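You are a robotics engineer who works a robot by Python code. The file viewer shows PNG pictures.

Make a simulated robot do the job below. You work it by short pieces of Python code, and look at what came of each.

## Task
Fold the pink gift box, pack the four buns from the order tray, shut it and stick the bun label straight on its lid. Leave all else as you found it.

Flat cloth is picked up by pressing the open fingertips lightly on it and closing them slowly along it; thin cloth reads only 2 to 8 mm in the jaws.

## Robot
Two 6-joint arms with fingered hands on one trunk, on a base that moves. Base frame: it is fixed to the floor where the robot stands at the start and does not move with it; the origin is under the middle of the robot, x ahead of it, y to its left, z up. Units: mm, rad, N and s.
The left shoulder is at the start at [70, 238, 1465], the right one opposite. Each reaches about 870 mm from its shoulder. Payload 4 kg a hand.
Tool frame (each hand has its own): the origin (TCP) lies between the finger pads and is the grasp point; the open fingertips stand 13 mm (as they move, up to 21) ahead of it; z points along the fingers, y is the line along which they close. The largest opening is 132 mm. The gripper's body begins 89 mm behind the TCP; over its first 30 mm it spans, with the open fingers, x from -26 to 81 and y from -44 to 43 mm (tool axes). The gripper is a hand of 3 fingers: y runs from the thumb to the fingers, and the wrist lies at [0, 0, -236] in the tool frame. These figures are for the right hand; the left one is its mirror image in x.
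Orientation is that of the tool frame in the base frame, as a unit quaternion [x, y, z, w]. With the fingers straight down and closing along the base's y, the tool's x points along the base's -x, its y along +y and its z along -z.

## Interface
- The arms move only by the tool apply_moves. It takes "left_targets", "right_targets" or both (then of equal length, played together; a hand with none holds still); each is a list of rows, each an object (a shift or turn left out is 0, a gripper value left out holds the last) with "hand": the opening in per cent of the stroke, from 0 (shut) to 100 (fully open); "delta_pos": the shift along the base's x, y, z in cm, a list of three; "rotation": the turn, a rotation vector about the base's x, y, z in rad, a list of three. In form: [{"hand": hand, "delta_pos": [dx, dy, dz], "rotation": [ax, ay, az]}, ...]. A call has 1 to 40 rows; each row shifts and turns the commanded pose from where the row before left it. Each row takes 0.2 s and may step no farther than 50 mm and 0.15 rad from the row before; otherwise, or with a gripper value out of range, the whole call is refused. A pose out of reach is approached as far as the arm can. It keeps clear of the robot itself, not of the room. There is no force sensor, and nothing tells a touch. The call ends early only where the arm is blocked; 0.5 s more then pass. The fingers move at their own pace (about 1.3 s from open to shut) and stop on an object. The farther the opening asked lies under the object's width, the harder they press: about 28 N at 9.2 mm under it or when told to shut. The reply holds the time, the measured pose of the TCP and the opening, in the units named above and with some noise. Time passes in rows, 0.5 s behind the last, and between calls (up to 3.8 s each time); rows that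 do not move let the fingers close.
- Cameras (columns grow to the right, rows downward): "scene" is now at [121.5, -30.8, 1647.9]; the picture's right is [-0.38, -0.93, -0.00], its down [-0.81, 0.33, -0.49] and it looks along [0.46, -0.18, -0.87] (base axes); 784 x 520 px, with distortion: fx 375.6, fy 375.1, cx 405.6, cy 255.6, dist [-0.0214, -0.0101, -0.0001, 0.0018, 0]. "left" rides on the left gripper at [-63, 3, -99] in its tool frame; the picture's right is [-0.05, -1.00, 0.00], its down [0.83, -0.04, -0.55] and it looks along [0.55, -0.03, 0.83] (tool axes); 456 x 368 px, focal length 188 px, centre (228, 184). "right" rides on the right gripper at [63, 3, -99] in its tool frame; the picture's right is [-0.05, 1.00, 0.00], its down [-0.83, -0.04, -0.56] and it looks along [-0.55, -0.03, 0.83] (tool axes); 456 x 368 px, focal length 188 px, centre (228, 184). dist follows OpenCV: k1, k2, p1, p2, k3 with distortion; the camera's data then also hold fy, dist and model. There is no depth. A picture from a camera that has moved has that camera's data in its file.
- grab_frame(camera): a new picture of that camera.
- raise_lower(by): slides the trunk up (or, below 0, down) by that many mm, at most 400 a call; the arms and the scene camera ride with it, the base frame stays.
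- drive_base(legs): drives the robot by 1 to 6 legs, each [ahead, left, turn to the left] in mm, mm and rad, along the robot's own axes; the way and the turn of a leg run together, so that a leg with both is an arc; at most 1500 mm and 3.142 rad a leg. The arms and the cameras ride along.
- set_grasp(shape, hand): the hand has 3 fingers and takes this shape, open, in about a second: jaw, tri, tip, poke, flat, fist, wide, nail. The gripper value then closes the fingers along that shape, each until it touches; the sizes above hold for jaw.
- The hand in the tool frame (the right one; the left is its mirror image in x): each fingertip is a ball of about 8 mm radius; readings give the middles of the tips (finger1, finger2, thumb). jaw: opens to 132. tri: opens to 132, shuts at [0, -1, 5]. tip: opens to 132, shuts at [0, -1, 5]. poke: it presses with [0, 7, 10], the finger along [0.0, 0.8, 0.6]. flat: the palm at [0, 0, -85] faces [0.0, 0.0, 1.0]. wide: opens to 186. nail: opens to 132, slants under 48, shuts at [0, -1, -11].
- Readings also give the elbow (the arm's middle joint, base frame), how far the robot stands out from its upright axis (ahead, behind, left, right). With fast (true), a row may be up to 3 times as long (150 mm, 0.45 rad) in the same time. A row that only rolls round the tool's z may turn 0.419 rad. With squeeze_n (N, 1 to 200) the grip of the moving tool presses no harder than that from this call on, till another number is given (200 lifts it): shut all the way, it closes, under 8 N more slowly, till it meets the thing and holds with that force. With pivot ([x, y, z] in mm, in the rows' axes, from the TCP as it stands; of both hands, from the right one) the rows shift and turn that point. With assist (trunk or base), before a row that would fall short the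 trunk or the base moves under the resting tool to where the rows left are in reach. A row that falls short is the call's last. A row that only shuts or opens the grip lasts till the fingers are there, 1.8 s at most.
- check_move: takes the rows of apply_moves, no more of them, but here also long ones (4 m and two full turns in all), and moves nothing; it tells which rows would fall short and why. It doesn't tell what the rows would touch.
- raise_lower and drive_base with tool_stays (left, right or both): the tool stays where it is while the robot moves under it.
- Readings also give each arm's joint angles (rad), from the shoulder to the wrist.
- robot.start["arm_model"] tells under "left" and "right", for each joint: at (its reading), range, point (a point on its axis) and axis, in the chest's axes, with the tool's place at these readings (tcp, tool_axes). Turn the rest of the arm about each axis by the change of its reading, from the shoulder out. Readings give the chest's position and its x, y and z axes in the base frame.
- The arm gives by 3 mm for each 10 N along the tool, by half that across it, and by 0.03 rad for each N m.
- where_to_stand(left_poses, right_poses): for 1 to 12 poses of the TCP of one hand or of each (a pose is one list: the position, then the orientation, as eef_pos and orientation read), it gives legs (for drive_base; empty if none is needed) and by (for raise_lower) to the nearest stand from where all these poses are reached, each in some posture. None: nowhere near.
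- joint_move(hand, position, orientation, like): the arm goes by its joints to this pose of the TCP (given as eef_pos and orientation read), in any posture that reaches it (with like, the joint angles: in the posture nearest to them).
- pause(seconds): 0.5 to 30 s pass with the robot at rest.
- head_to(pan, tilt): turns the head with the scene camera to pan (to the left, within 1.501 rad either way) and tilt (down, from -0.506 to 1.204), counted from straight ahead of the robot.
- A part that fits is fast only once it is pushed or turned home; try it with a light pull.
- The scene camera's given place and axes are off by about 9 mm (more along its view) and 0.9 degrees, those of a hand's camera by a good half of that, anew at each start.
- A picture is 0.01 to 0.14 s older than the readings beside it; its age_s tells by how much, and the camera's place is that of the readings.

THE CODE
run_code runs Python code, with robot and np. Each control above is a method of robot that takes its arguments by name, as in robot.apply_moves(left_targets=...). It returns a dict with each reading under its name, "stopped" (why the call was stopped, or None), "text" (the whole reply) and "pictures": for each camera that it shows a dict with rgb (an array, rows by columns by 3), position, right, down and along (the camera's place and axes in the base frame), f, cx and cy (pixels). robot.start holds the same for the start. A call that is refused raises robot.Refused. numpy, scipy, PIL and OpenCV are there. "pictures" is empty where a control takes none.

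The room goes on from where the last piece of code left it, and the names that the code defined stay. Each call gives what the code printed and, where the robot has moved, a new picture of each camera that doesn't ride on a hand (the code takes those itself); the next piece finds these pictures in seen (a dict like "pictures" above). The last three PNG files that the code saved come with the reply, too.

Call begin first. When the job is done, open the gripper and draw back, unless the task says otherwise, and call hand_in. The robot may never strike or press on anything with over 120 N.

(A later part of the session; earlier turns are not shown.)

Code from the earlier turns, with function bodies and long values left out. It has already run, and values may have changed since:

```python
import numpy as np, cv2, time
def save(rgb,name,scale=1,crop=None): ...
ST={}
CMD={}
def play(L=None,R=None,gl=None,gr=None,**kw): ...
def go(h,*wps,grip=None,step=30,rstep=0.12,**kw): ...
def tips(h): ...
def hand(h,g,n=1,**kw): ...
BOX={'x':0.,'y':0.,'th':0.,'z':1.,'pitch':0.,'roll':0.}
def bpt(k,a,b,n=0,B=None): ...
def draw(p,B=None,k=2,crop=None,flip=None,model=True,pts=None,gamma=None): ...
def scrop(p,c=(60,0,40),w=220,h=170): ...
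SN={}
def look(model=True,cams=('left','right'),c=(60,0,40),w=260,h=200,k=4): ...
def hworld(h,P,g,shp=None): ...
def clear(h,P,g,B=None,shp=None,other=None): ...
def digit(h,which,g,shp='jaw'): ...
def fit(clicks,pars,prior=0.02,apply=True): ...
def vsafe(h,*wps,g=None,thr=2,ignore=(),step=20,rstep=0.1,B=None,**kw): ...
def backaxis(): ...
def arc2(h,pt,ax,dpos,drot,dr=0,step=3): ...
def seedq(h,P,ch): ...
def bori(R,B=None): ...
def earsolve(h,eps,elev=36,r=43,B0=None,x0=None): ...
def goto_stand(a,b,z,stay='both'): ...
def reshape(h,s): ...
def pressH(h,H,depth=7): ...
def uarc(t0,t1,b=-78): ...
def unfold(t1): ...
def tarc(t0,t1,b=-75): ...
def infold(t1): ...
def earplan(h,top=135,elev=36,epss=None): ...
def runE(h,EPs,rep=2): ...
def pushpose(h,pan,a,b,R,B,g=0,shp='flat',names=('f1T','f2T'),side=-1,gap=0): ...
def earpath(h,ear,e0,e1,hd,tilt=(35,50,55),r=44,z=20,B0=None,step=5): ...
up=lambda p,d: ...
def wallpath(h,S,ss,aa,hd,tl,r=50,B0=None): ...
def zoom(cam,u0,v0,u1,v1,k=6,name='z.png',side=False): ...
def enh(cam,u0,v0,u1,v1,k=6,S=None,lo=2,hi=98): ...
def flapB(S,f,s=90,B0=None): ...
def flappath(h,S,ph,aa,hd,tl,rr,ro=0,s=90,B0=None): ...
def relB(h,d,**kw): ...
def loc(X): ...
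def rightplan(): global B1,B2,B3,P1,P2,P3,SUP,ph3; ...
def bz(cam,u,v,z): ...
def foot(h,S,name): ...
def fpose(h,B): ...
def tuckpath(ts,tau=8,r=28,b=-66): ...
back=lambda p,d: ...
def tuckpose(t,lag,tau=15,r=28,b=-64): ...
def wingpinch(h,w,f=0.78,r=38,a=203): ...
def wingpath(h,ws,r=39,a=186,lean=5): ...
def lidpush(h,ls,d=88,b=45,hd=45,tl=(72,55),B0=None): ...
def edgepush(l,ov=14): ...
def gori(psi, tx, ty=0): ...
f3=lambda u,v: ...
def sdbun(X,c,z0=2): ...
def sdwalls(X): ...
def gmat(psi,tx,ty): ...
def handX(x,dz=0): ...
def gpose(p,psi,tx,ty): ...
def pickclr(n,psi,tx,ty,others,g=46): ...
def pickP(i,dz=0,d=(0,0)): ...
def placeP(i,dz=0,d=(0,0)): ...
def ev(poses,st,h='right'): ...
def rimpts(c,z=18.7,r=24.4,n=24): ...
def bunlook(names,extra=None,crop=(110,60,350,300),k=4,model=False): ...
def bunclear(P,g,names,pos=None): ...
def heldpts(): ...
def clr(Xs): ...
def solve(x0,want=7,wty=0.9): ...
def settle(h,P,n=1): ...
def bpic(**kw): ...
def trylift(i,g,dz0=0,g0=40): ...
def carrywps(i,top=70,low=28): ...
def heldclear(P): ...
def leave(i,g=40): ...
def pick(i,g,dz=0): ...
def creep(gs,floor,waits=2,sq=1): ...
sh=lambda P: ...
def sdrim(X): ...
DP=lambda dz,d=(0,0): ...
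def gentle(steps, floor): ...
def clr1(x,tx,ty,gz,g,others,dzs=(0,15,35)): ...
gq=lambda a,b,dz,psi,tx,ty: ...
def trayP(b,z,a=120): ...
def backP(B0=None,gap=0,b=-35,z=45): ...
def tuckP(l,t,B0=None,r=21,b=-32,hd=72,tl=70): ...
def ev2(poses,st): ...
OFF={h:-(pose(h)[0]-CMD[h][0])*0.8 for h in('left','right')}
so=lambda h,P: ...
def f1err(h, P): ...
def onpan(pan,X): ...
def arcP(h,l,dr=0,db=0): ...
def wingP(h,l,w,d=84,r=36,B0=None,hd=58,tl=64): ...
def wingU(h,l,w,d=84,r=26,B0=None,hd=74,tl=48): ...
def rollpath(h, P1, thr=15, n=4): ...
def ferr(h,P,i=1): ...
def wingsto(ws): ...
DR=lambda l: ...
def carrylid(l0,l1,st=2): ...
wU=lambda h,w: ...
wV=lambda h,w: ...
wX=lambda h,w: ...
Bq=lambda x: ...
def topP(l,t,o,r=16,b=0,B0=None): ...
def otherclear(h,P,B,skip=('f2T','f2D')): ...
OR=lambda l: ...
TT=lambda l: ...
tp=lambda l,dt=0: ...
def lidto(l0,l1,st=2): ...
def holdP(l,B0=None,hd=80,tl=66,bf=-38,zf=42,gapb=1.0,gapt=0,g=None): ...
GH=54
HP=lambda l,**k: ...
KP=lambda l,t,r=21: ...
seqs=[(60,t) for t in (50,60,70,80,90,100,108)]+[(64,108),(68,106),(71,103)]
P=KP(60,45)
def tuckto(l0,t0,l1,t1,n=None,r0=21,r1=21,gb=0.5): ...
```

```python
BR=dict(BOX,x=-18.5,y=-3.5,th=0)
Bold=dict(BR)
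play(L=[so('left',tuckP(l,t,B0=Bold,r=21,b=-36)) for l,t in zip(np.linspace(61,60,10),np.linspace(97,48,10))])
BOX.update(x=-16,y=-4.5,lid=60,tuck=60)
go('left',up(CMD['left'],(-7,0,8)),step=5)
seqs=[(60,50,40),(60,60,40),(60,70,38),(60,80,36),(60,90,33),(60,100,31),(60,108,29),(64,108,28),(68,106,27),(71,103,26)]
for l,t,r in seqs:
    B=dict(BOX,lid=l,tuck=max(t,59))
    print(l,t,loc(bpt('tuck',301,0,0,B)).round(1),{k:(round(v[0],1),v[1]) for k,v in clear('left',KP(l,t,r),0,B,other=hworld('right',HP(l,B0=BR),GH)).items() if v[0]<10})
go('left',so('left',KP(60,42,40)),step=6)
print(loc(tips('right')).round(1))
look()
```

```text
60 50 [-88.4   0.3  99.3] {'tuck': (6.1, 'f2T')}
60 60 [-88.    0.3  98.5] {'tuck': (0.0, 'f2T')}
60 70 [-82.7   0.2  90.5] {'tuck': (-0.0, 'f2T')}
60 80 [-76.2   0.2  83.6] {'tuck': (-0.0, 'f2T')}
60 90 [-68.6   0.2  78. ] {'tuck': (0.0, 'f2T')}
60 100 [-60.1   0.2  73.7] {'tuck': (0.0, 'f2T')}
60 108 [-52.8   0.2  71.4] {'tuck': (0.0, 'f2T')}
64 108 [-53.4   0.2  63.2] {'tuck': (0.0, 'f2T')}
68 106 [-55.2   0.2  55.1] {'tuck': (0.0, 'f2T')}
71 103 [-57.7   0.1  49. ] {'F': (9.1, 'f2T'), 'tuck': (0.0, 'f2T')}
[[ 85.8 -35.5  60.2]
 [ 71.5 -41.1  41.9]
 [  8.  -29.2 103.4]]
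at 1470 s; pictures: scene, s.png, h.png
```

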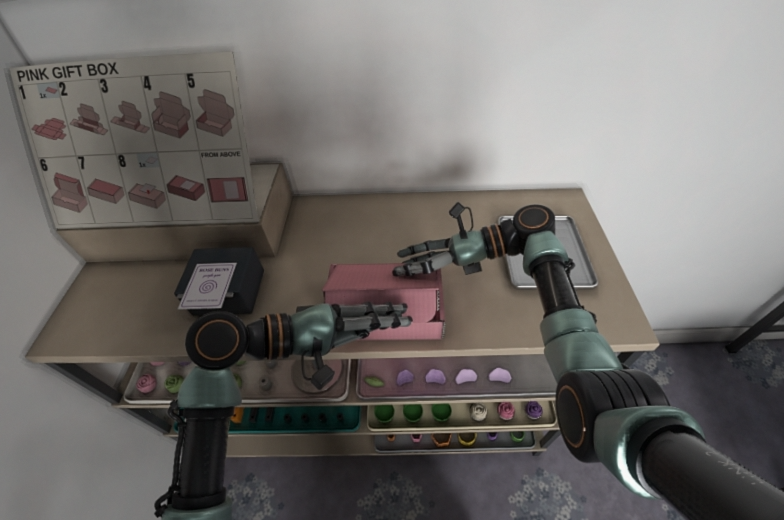

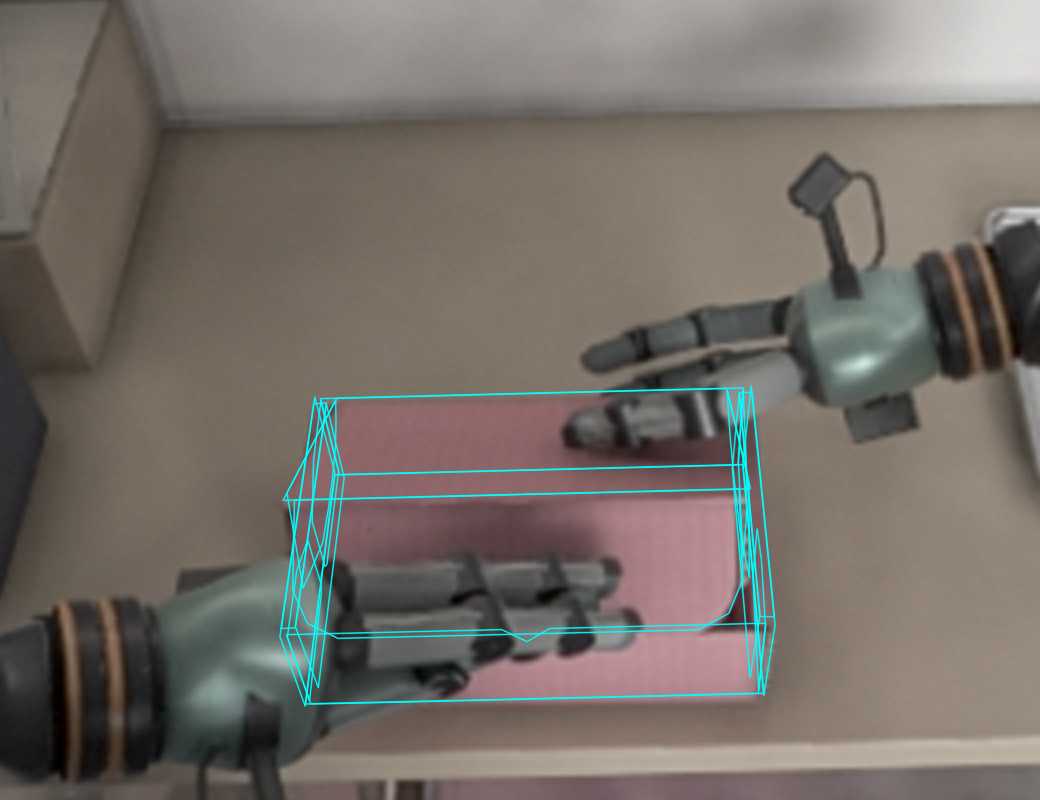

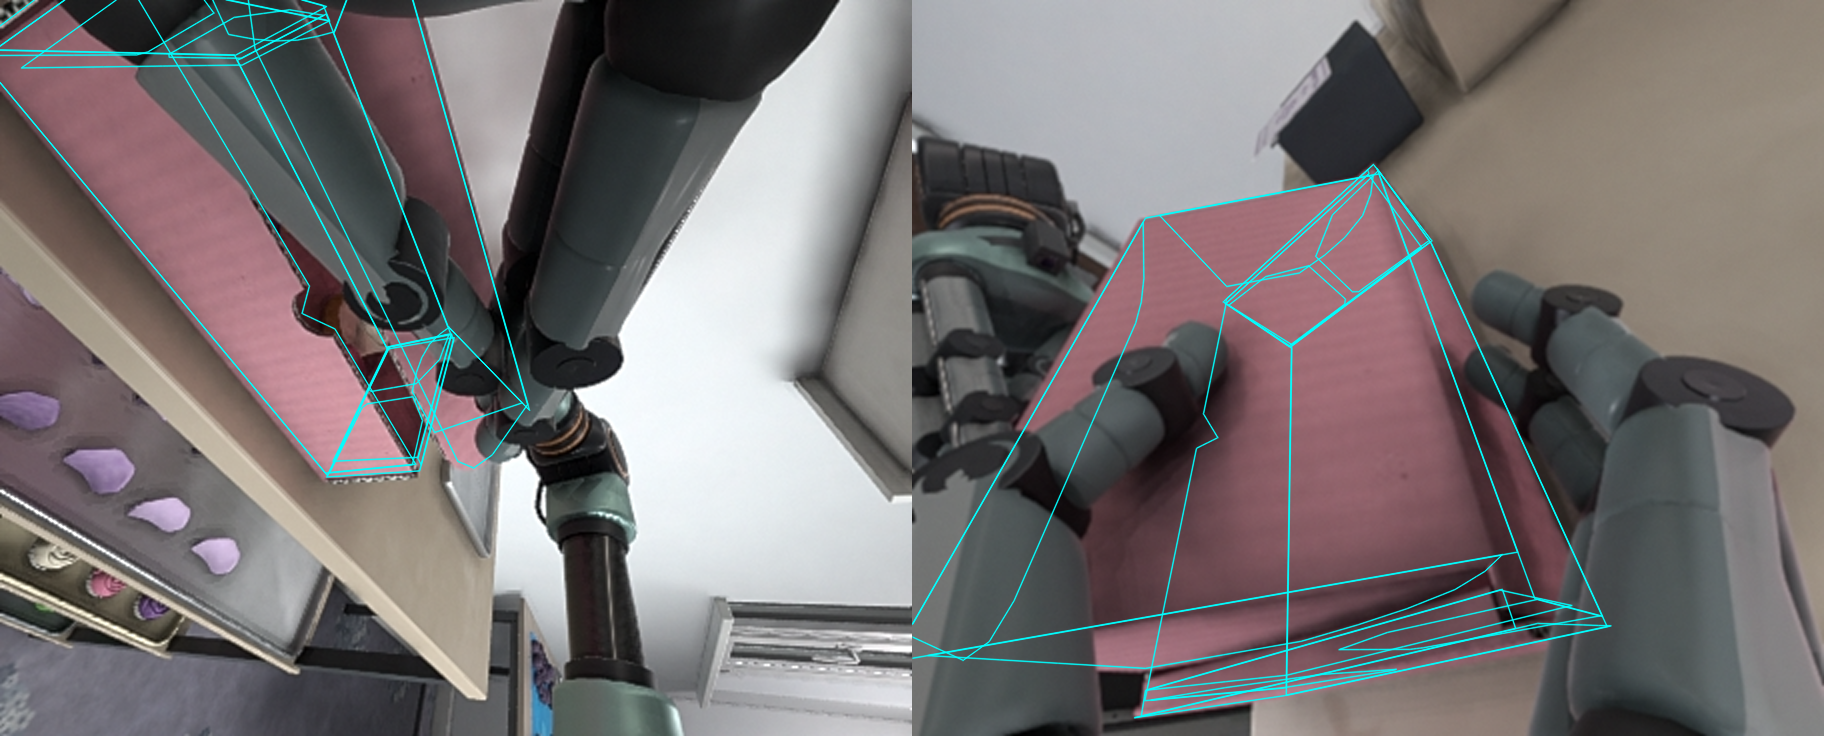

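```python
def tuckgo(keys,moveR=True):
    L=[];R=[]
    for (l0,t0,r0),(l1,t1,r1) in zip(keys[:-1],keys[1:]):
        n=int(max(abs(l1-l0)/1.0,abs(t1-t0)/4))+2
        for f in np.linspace(0,1,n)[1:]:
            l,t,r=l0+(l1-l0)*f,t0+(t1-t0)*f,r0+(r1-r0)*f
            L.append(so('left',KP(l,t,r)));R.append(so('right',HP(l+1,B0=BR,gapb=0.5,gapt=0.7)))
    ok=play(L=L,R=R if moveR else None);hand('left',None,1);BOX.update(lid=l1,tuck=t1)
    print(ok,'left',ferr('left',KP(l1,t1,r1)).round(1),onpan('tuck',tips('left')[1]),'thumb',onpan('lid',tips('right')[2]),'f2',loc(tips('right')[1]).round(1))
def zz():
    look()
    save(np.hstack([draw(SN['left'],k=5,crop=(130,90,310,240)),draw(SN['scene'],k=8,crop=scrop(SN['scene'],(-30,-60,60),110,100),model=False)[:750]]),'z.png')
BOX.update(x=-16.5,y=-4.5)
tuckgo([(60,42,40),(60,60,40),(60,104,30)],moveR=False)
zz()
```

```text
True left [-0.2  0.6  0.5] [[276.1 -35.4  -9.4]] thumb [[194.5 -29.1  -7.7]] f2 [ 73.3 -41.6  43.4]
at 1474 s; pictures: scene, s.png, h.png, z.png
```

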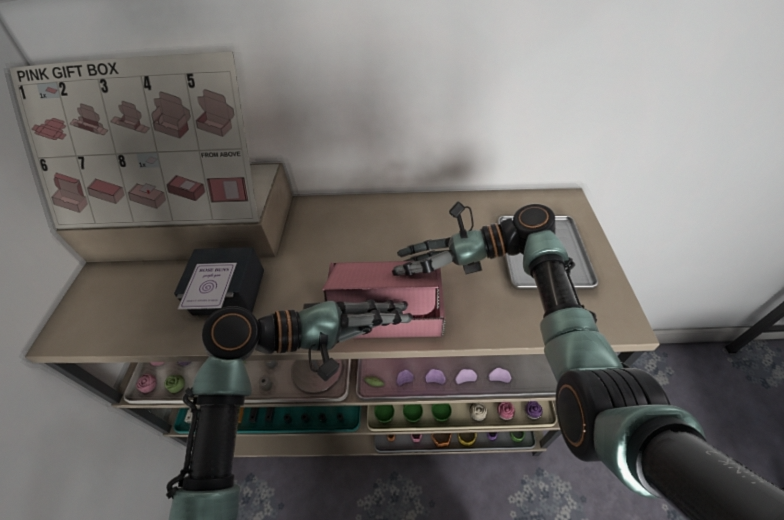

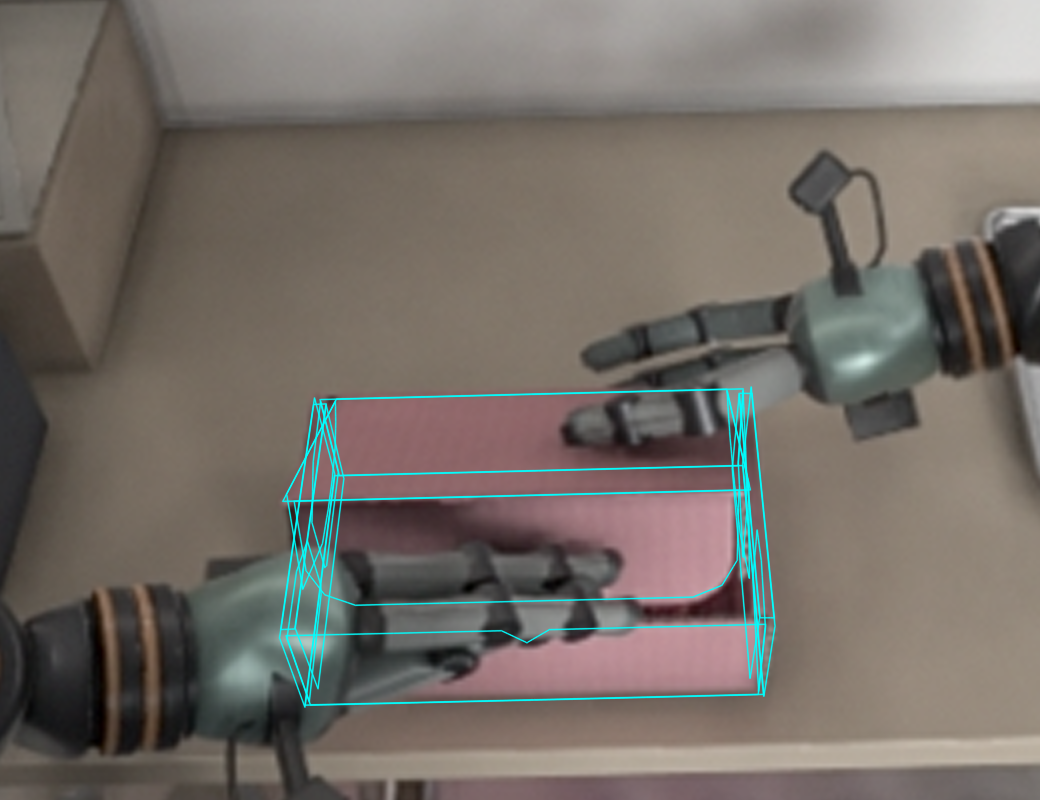

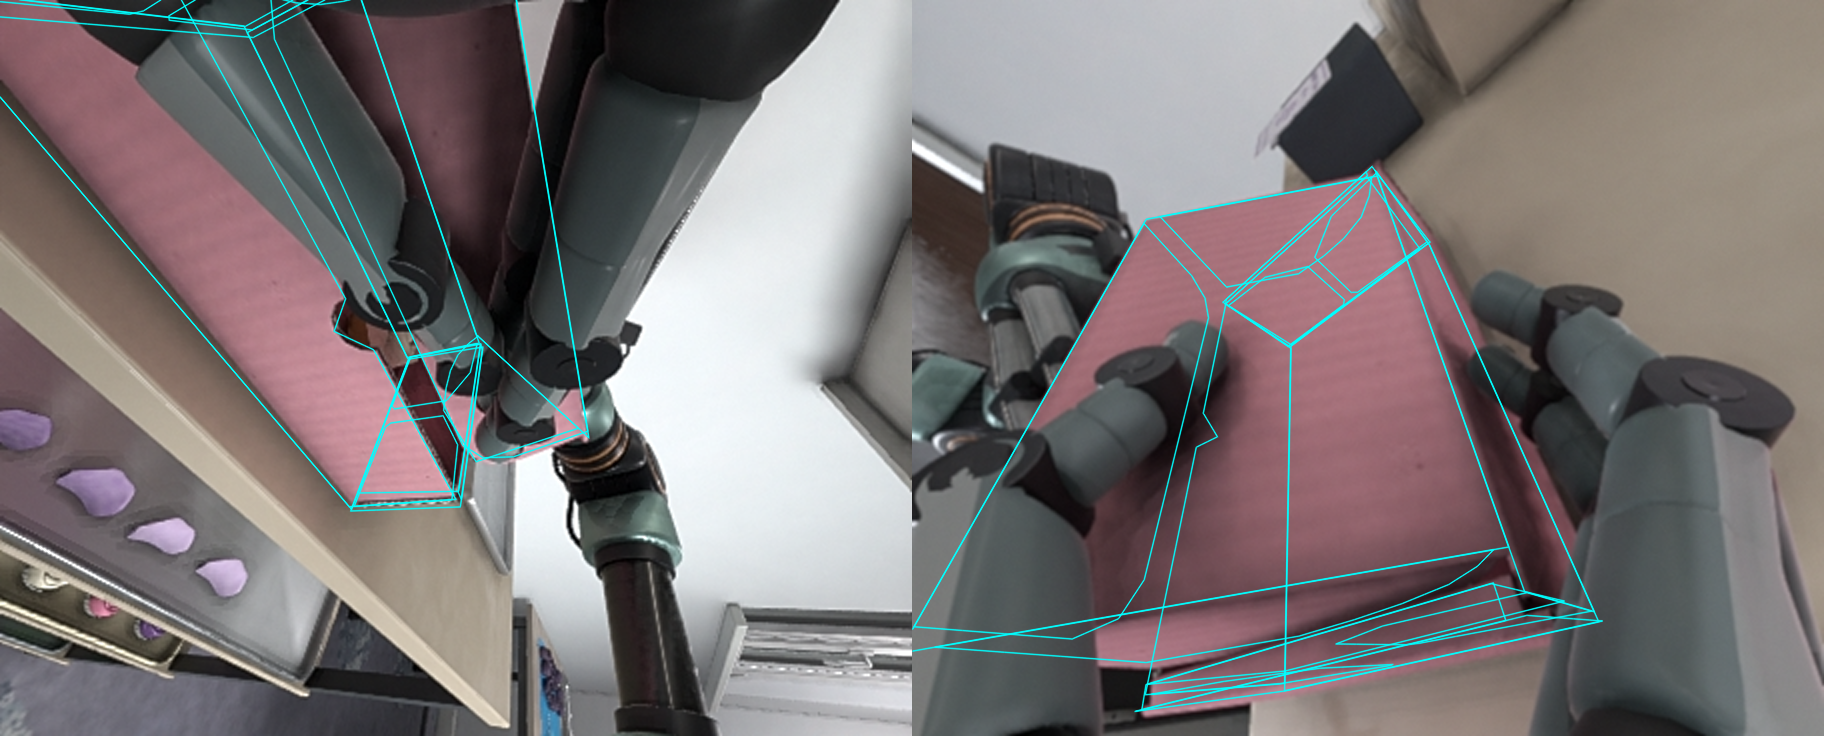

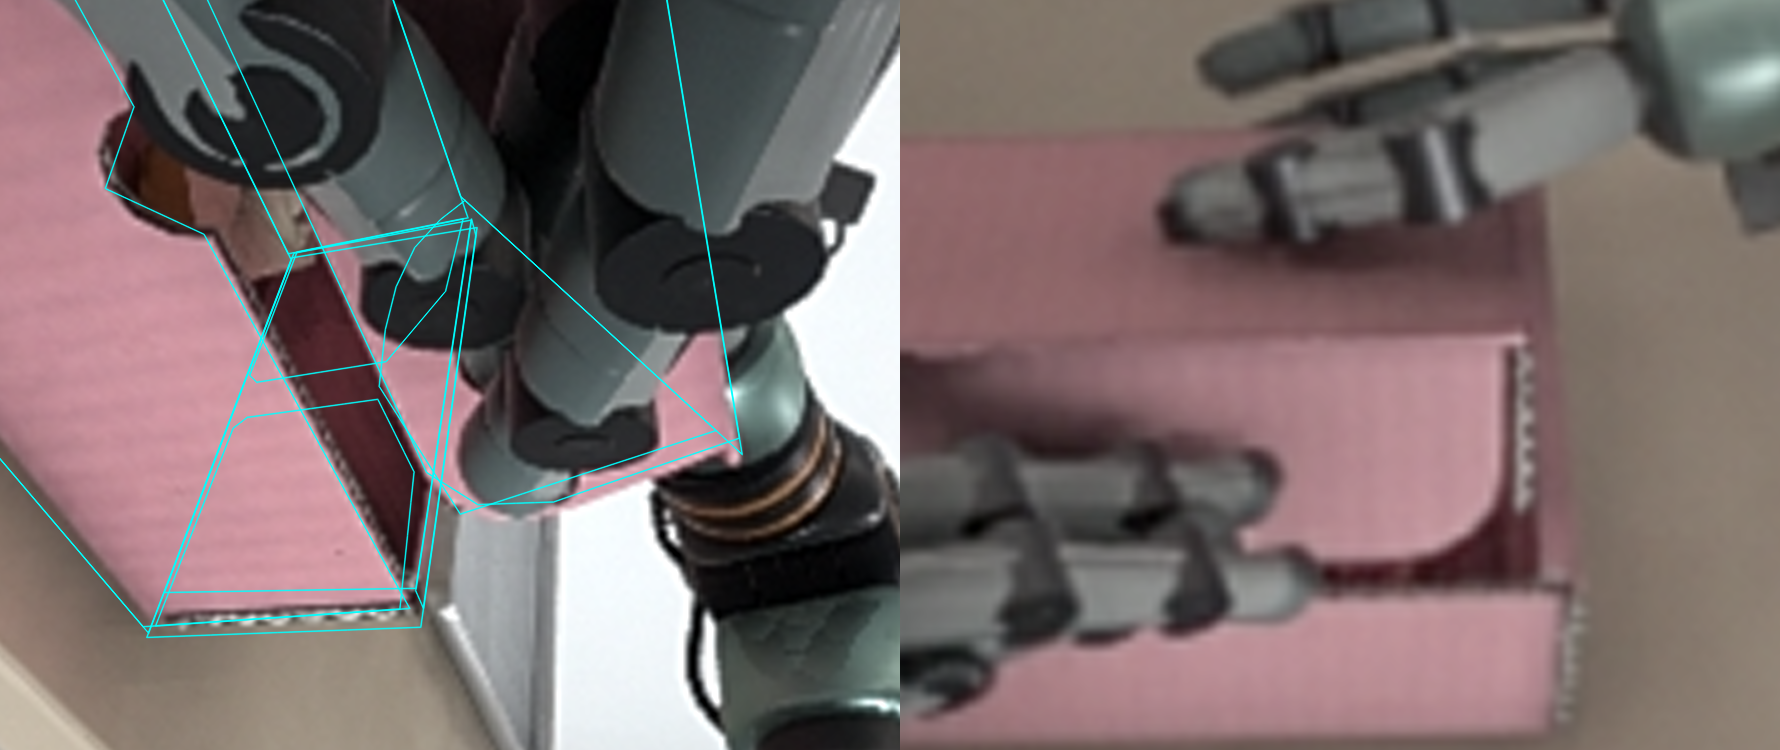

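```python
tuckgo([(60,104,30),(61,109,29),(64,109,28.5)])
zz()
```

```text
True left [-0.5 -0.1 -0.7] [[275.8 -36.1  -9.4]] thumb [[195.3 -30.6  -7.5]] f2 [ 72.4 -40.9  43.8]
at 1477 s; pictures: scene, s.png, h.png, z.png
```

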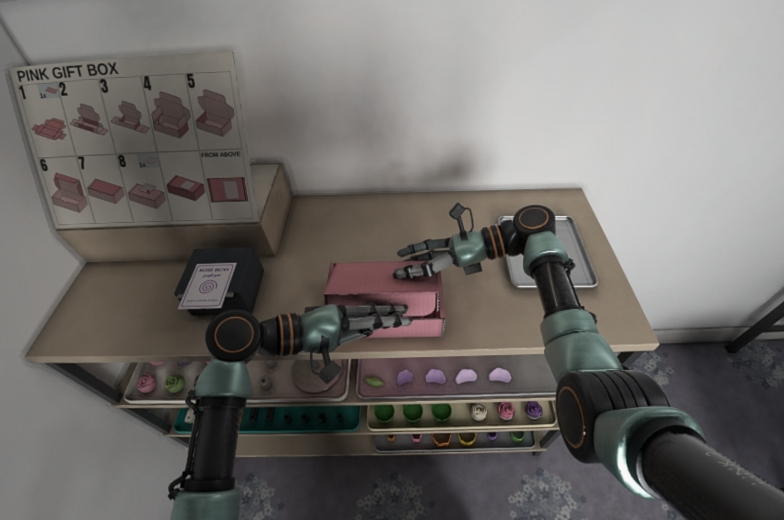

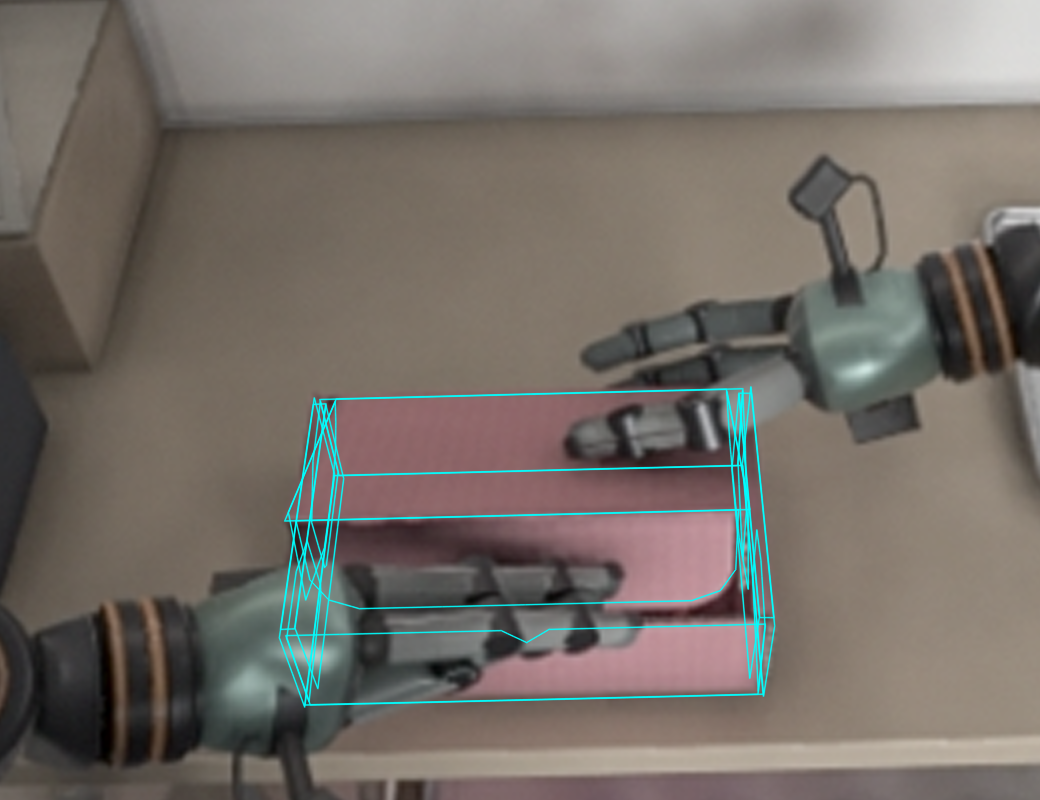

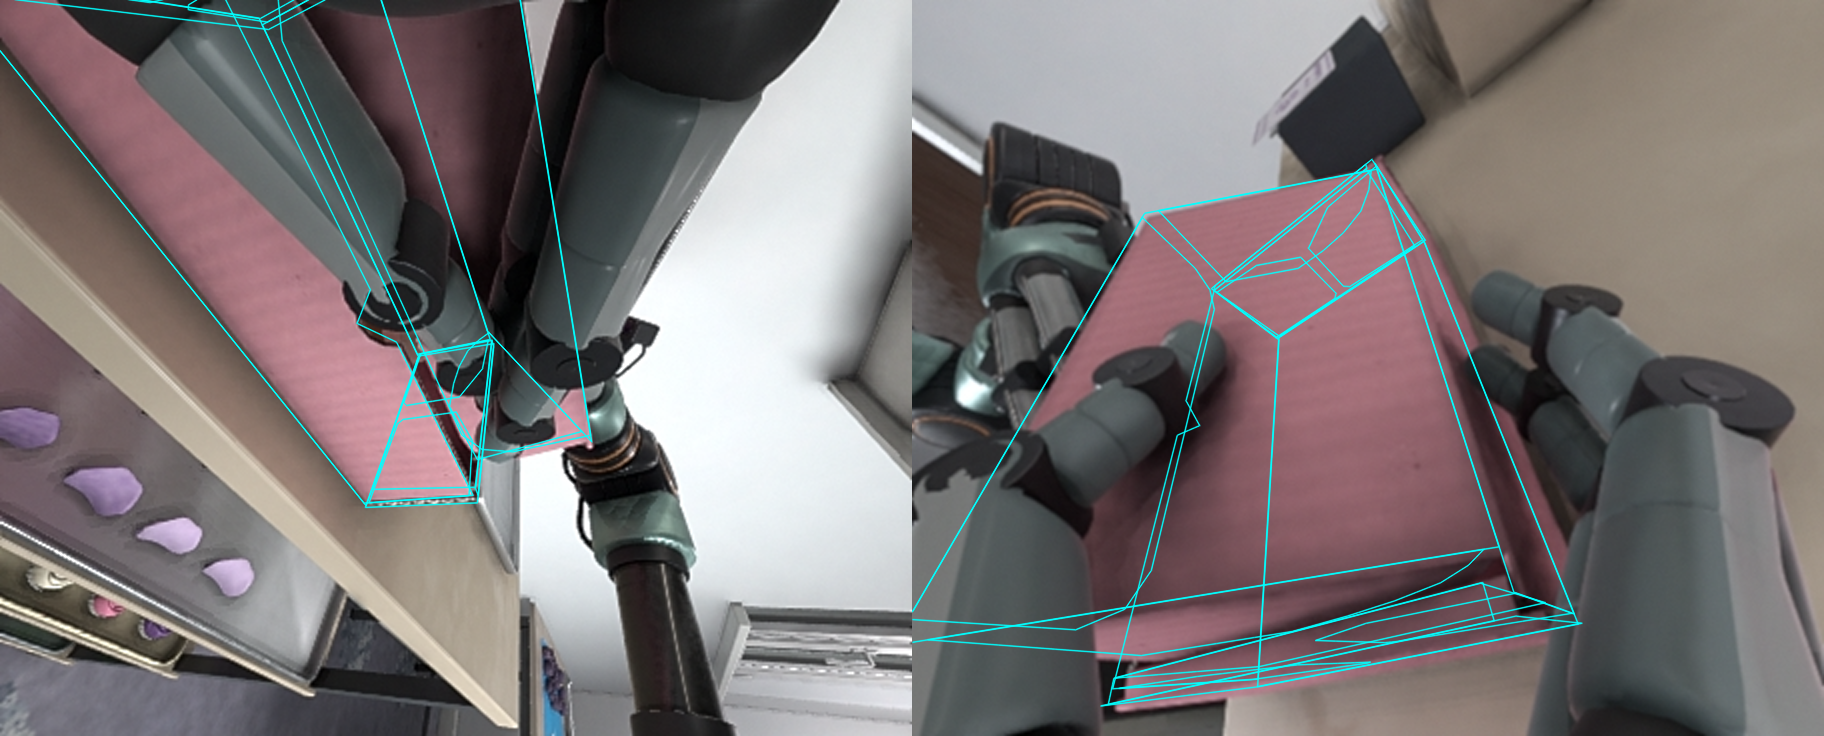

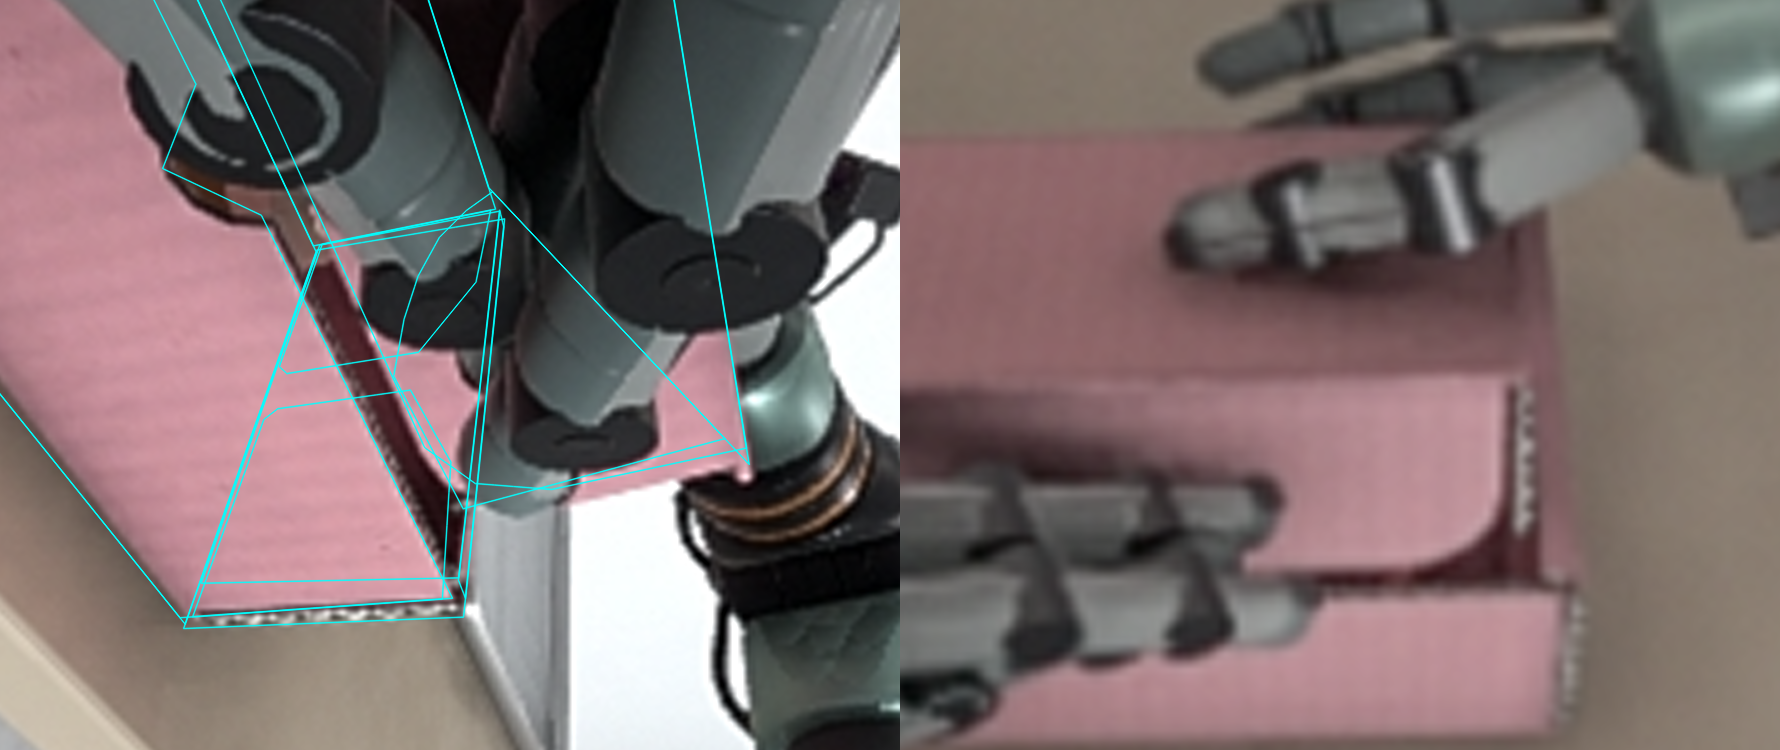

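```python
tuckgo([(64,109,28.5),(66.5,109,28),(69,107,27.5)])
zz()
```

```text
True left [ 0.4  0.2 -0.7] [[274.6 -35.8  -8.5]] thumb [[194.3 -31.4  -9.6]] f2 [ 74.7 -41.4  42.8]
at 1479 s; pictures: scene, s.png, h.png, z.png
```

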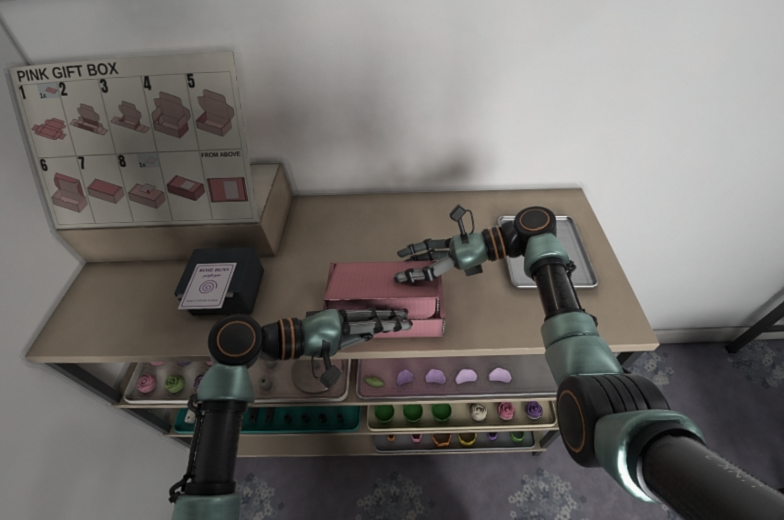

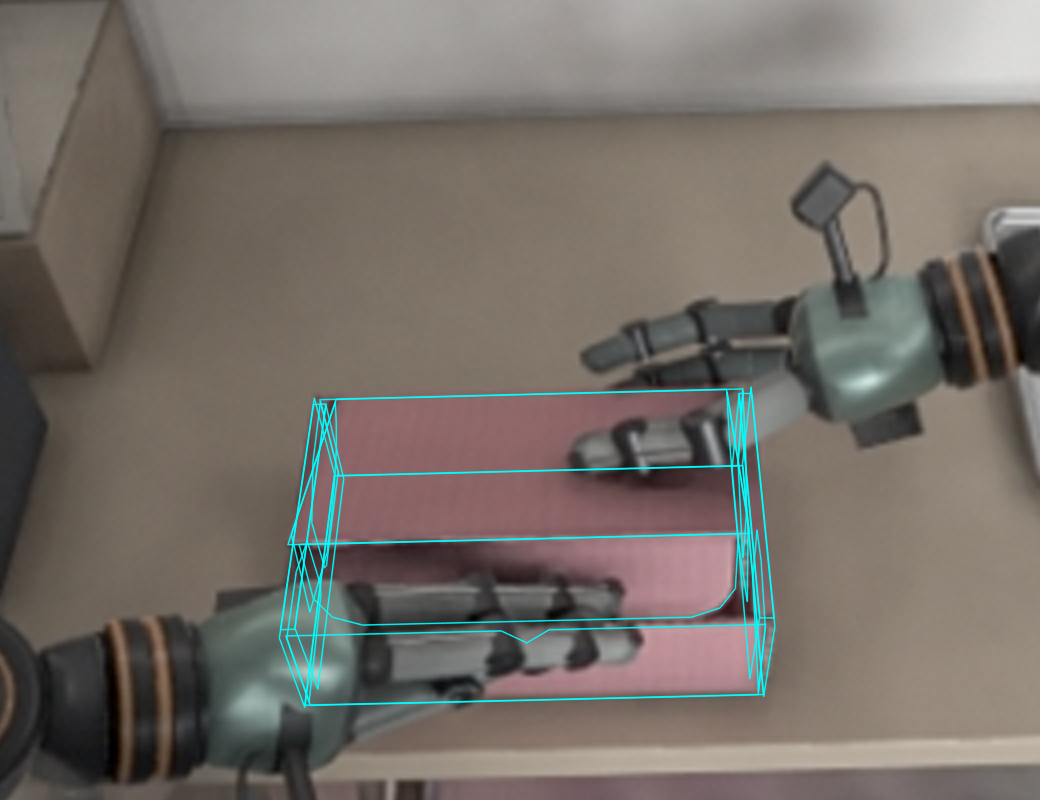

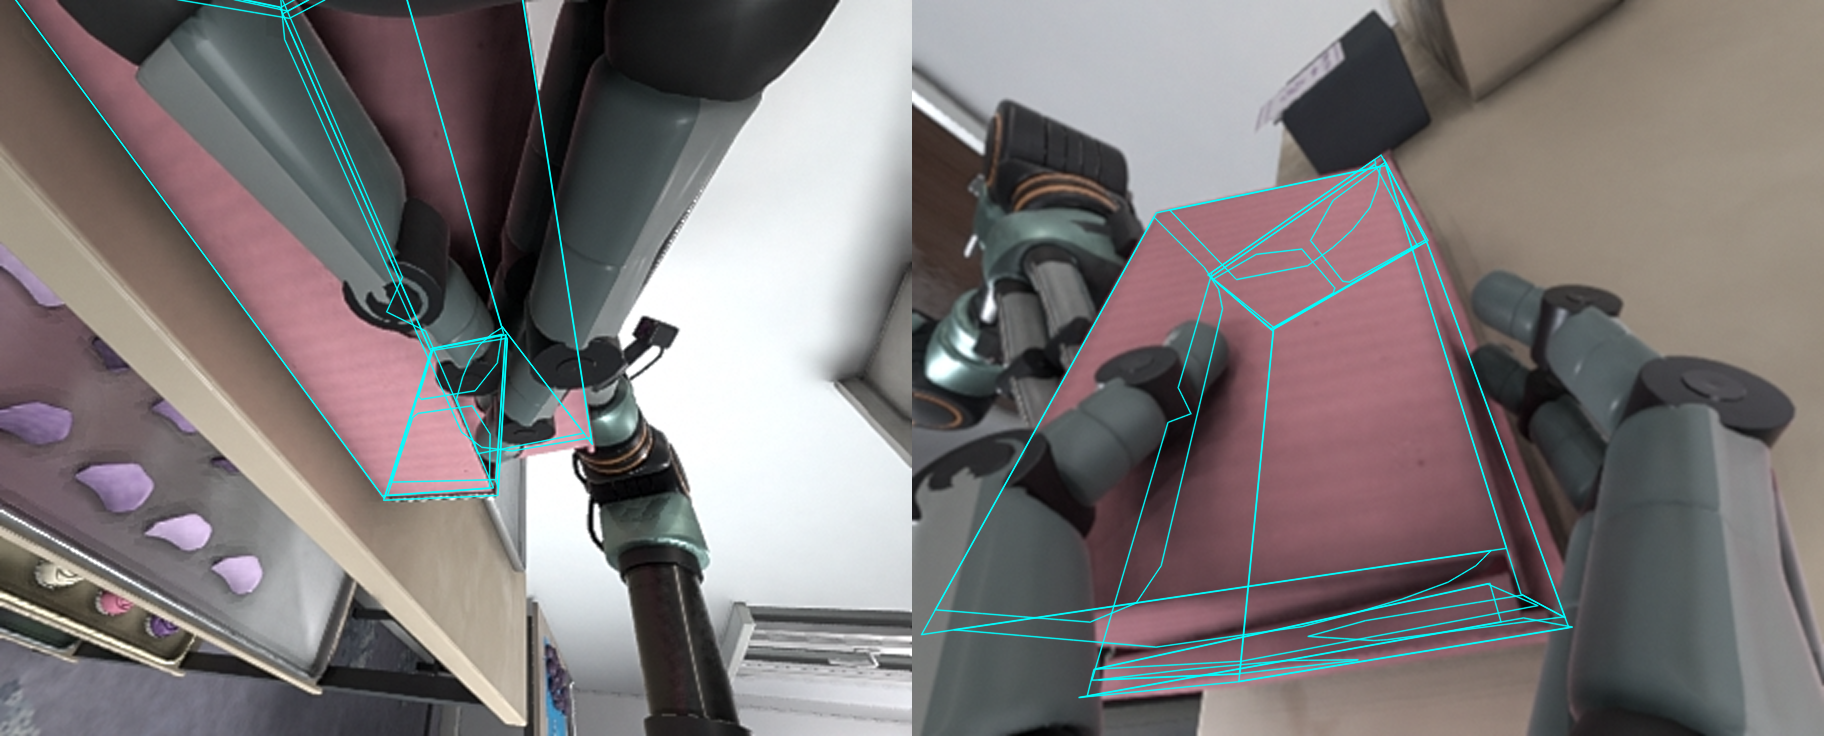

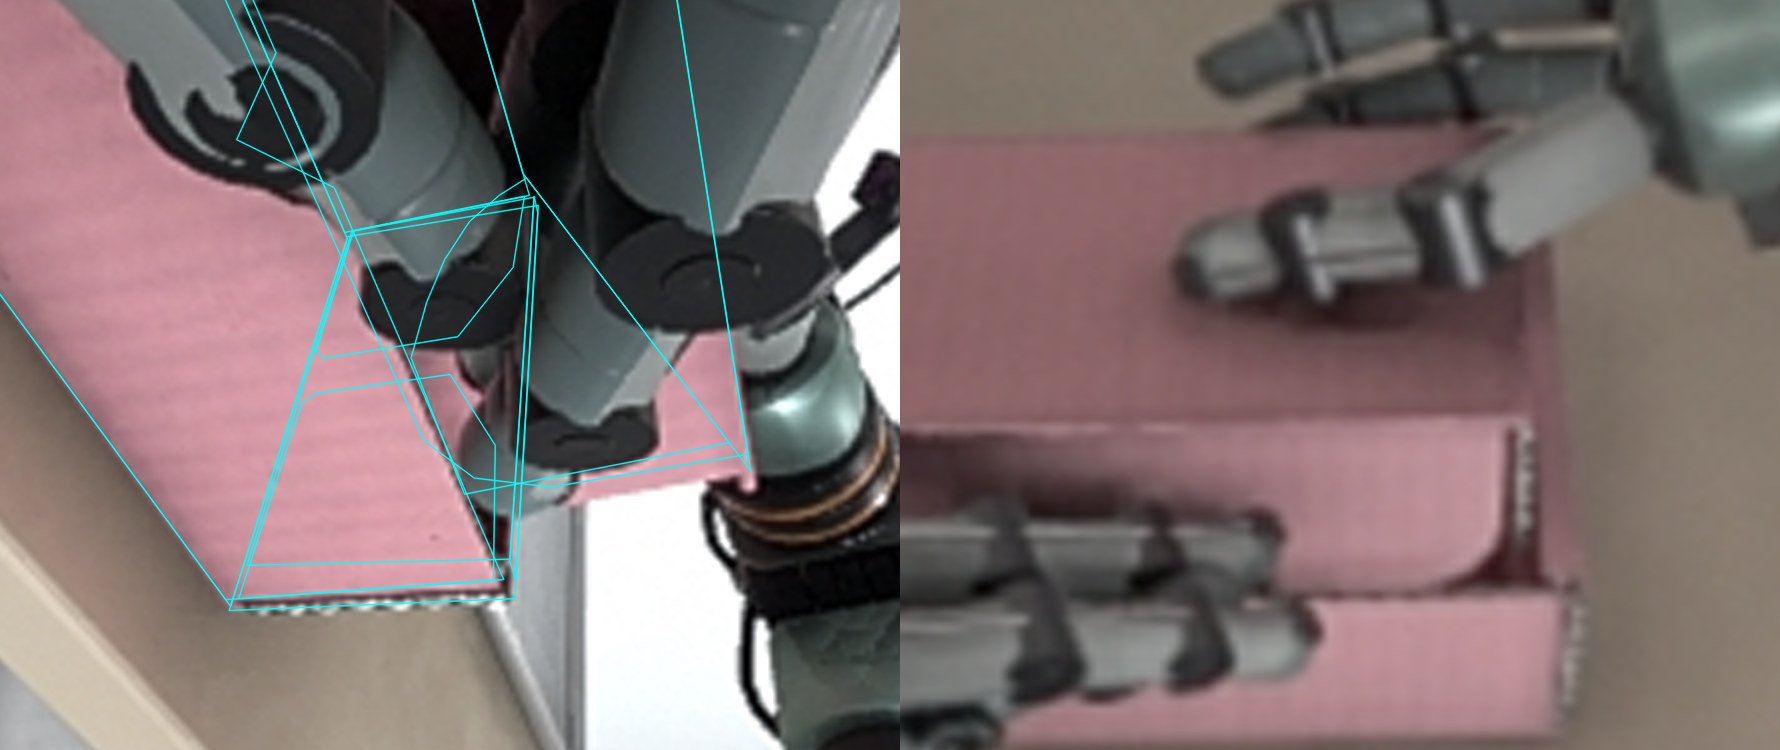

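```python
tuckgo([(69,107,27.5),(72.5,103,24)])
go('left',up(CMD['left'],(-10,0,3)),step=2.5)
go('left',up(CMD['left'],(-25,10,12)),step=10)
BOX.update(tuck=98,x=-17.5)
zz()
```

```text
True left [ 1.   1.6 -2.5] [[272.9 -34.4  -7.7]] thumb [[194.7 -32.1  -9.4]] f2 [ 74.5 -39.9  43.8]
at 1483 s; pictures: scene, s.png, h.png, z.png
```

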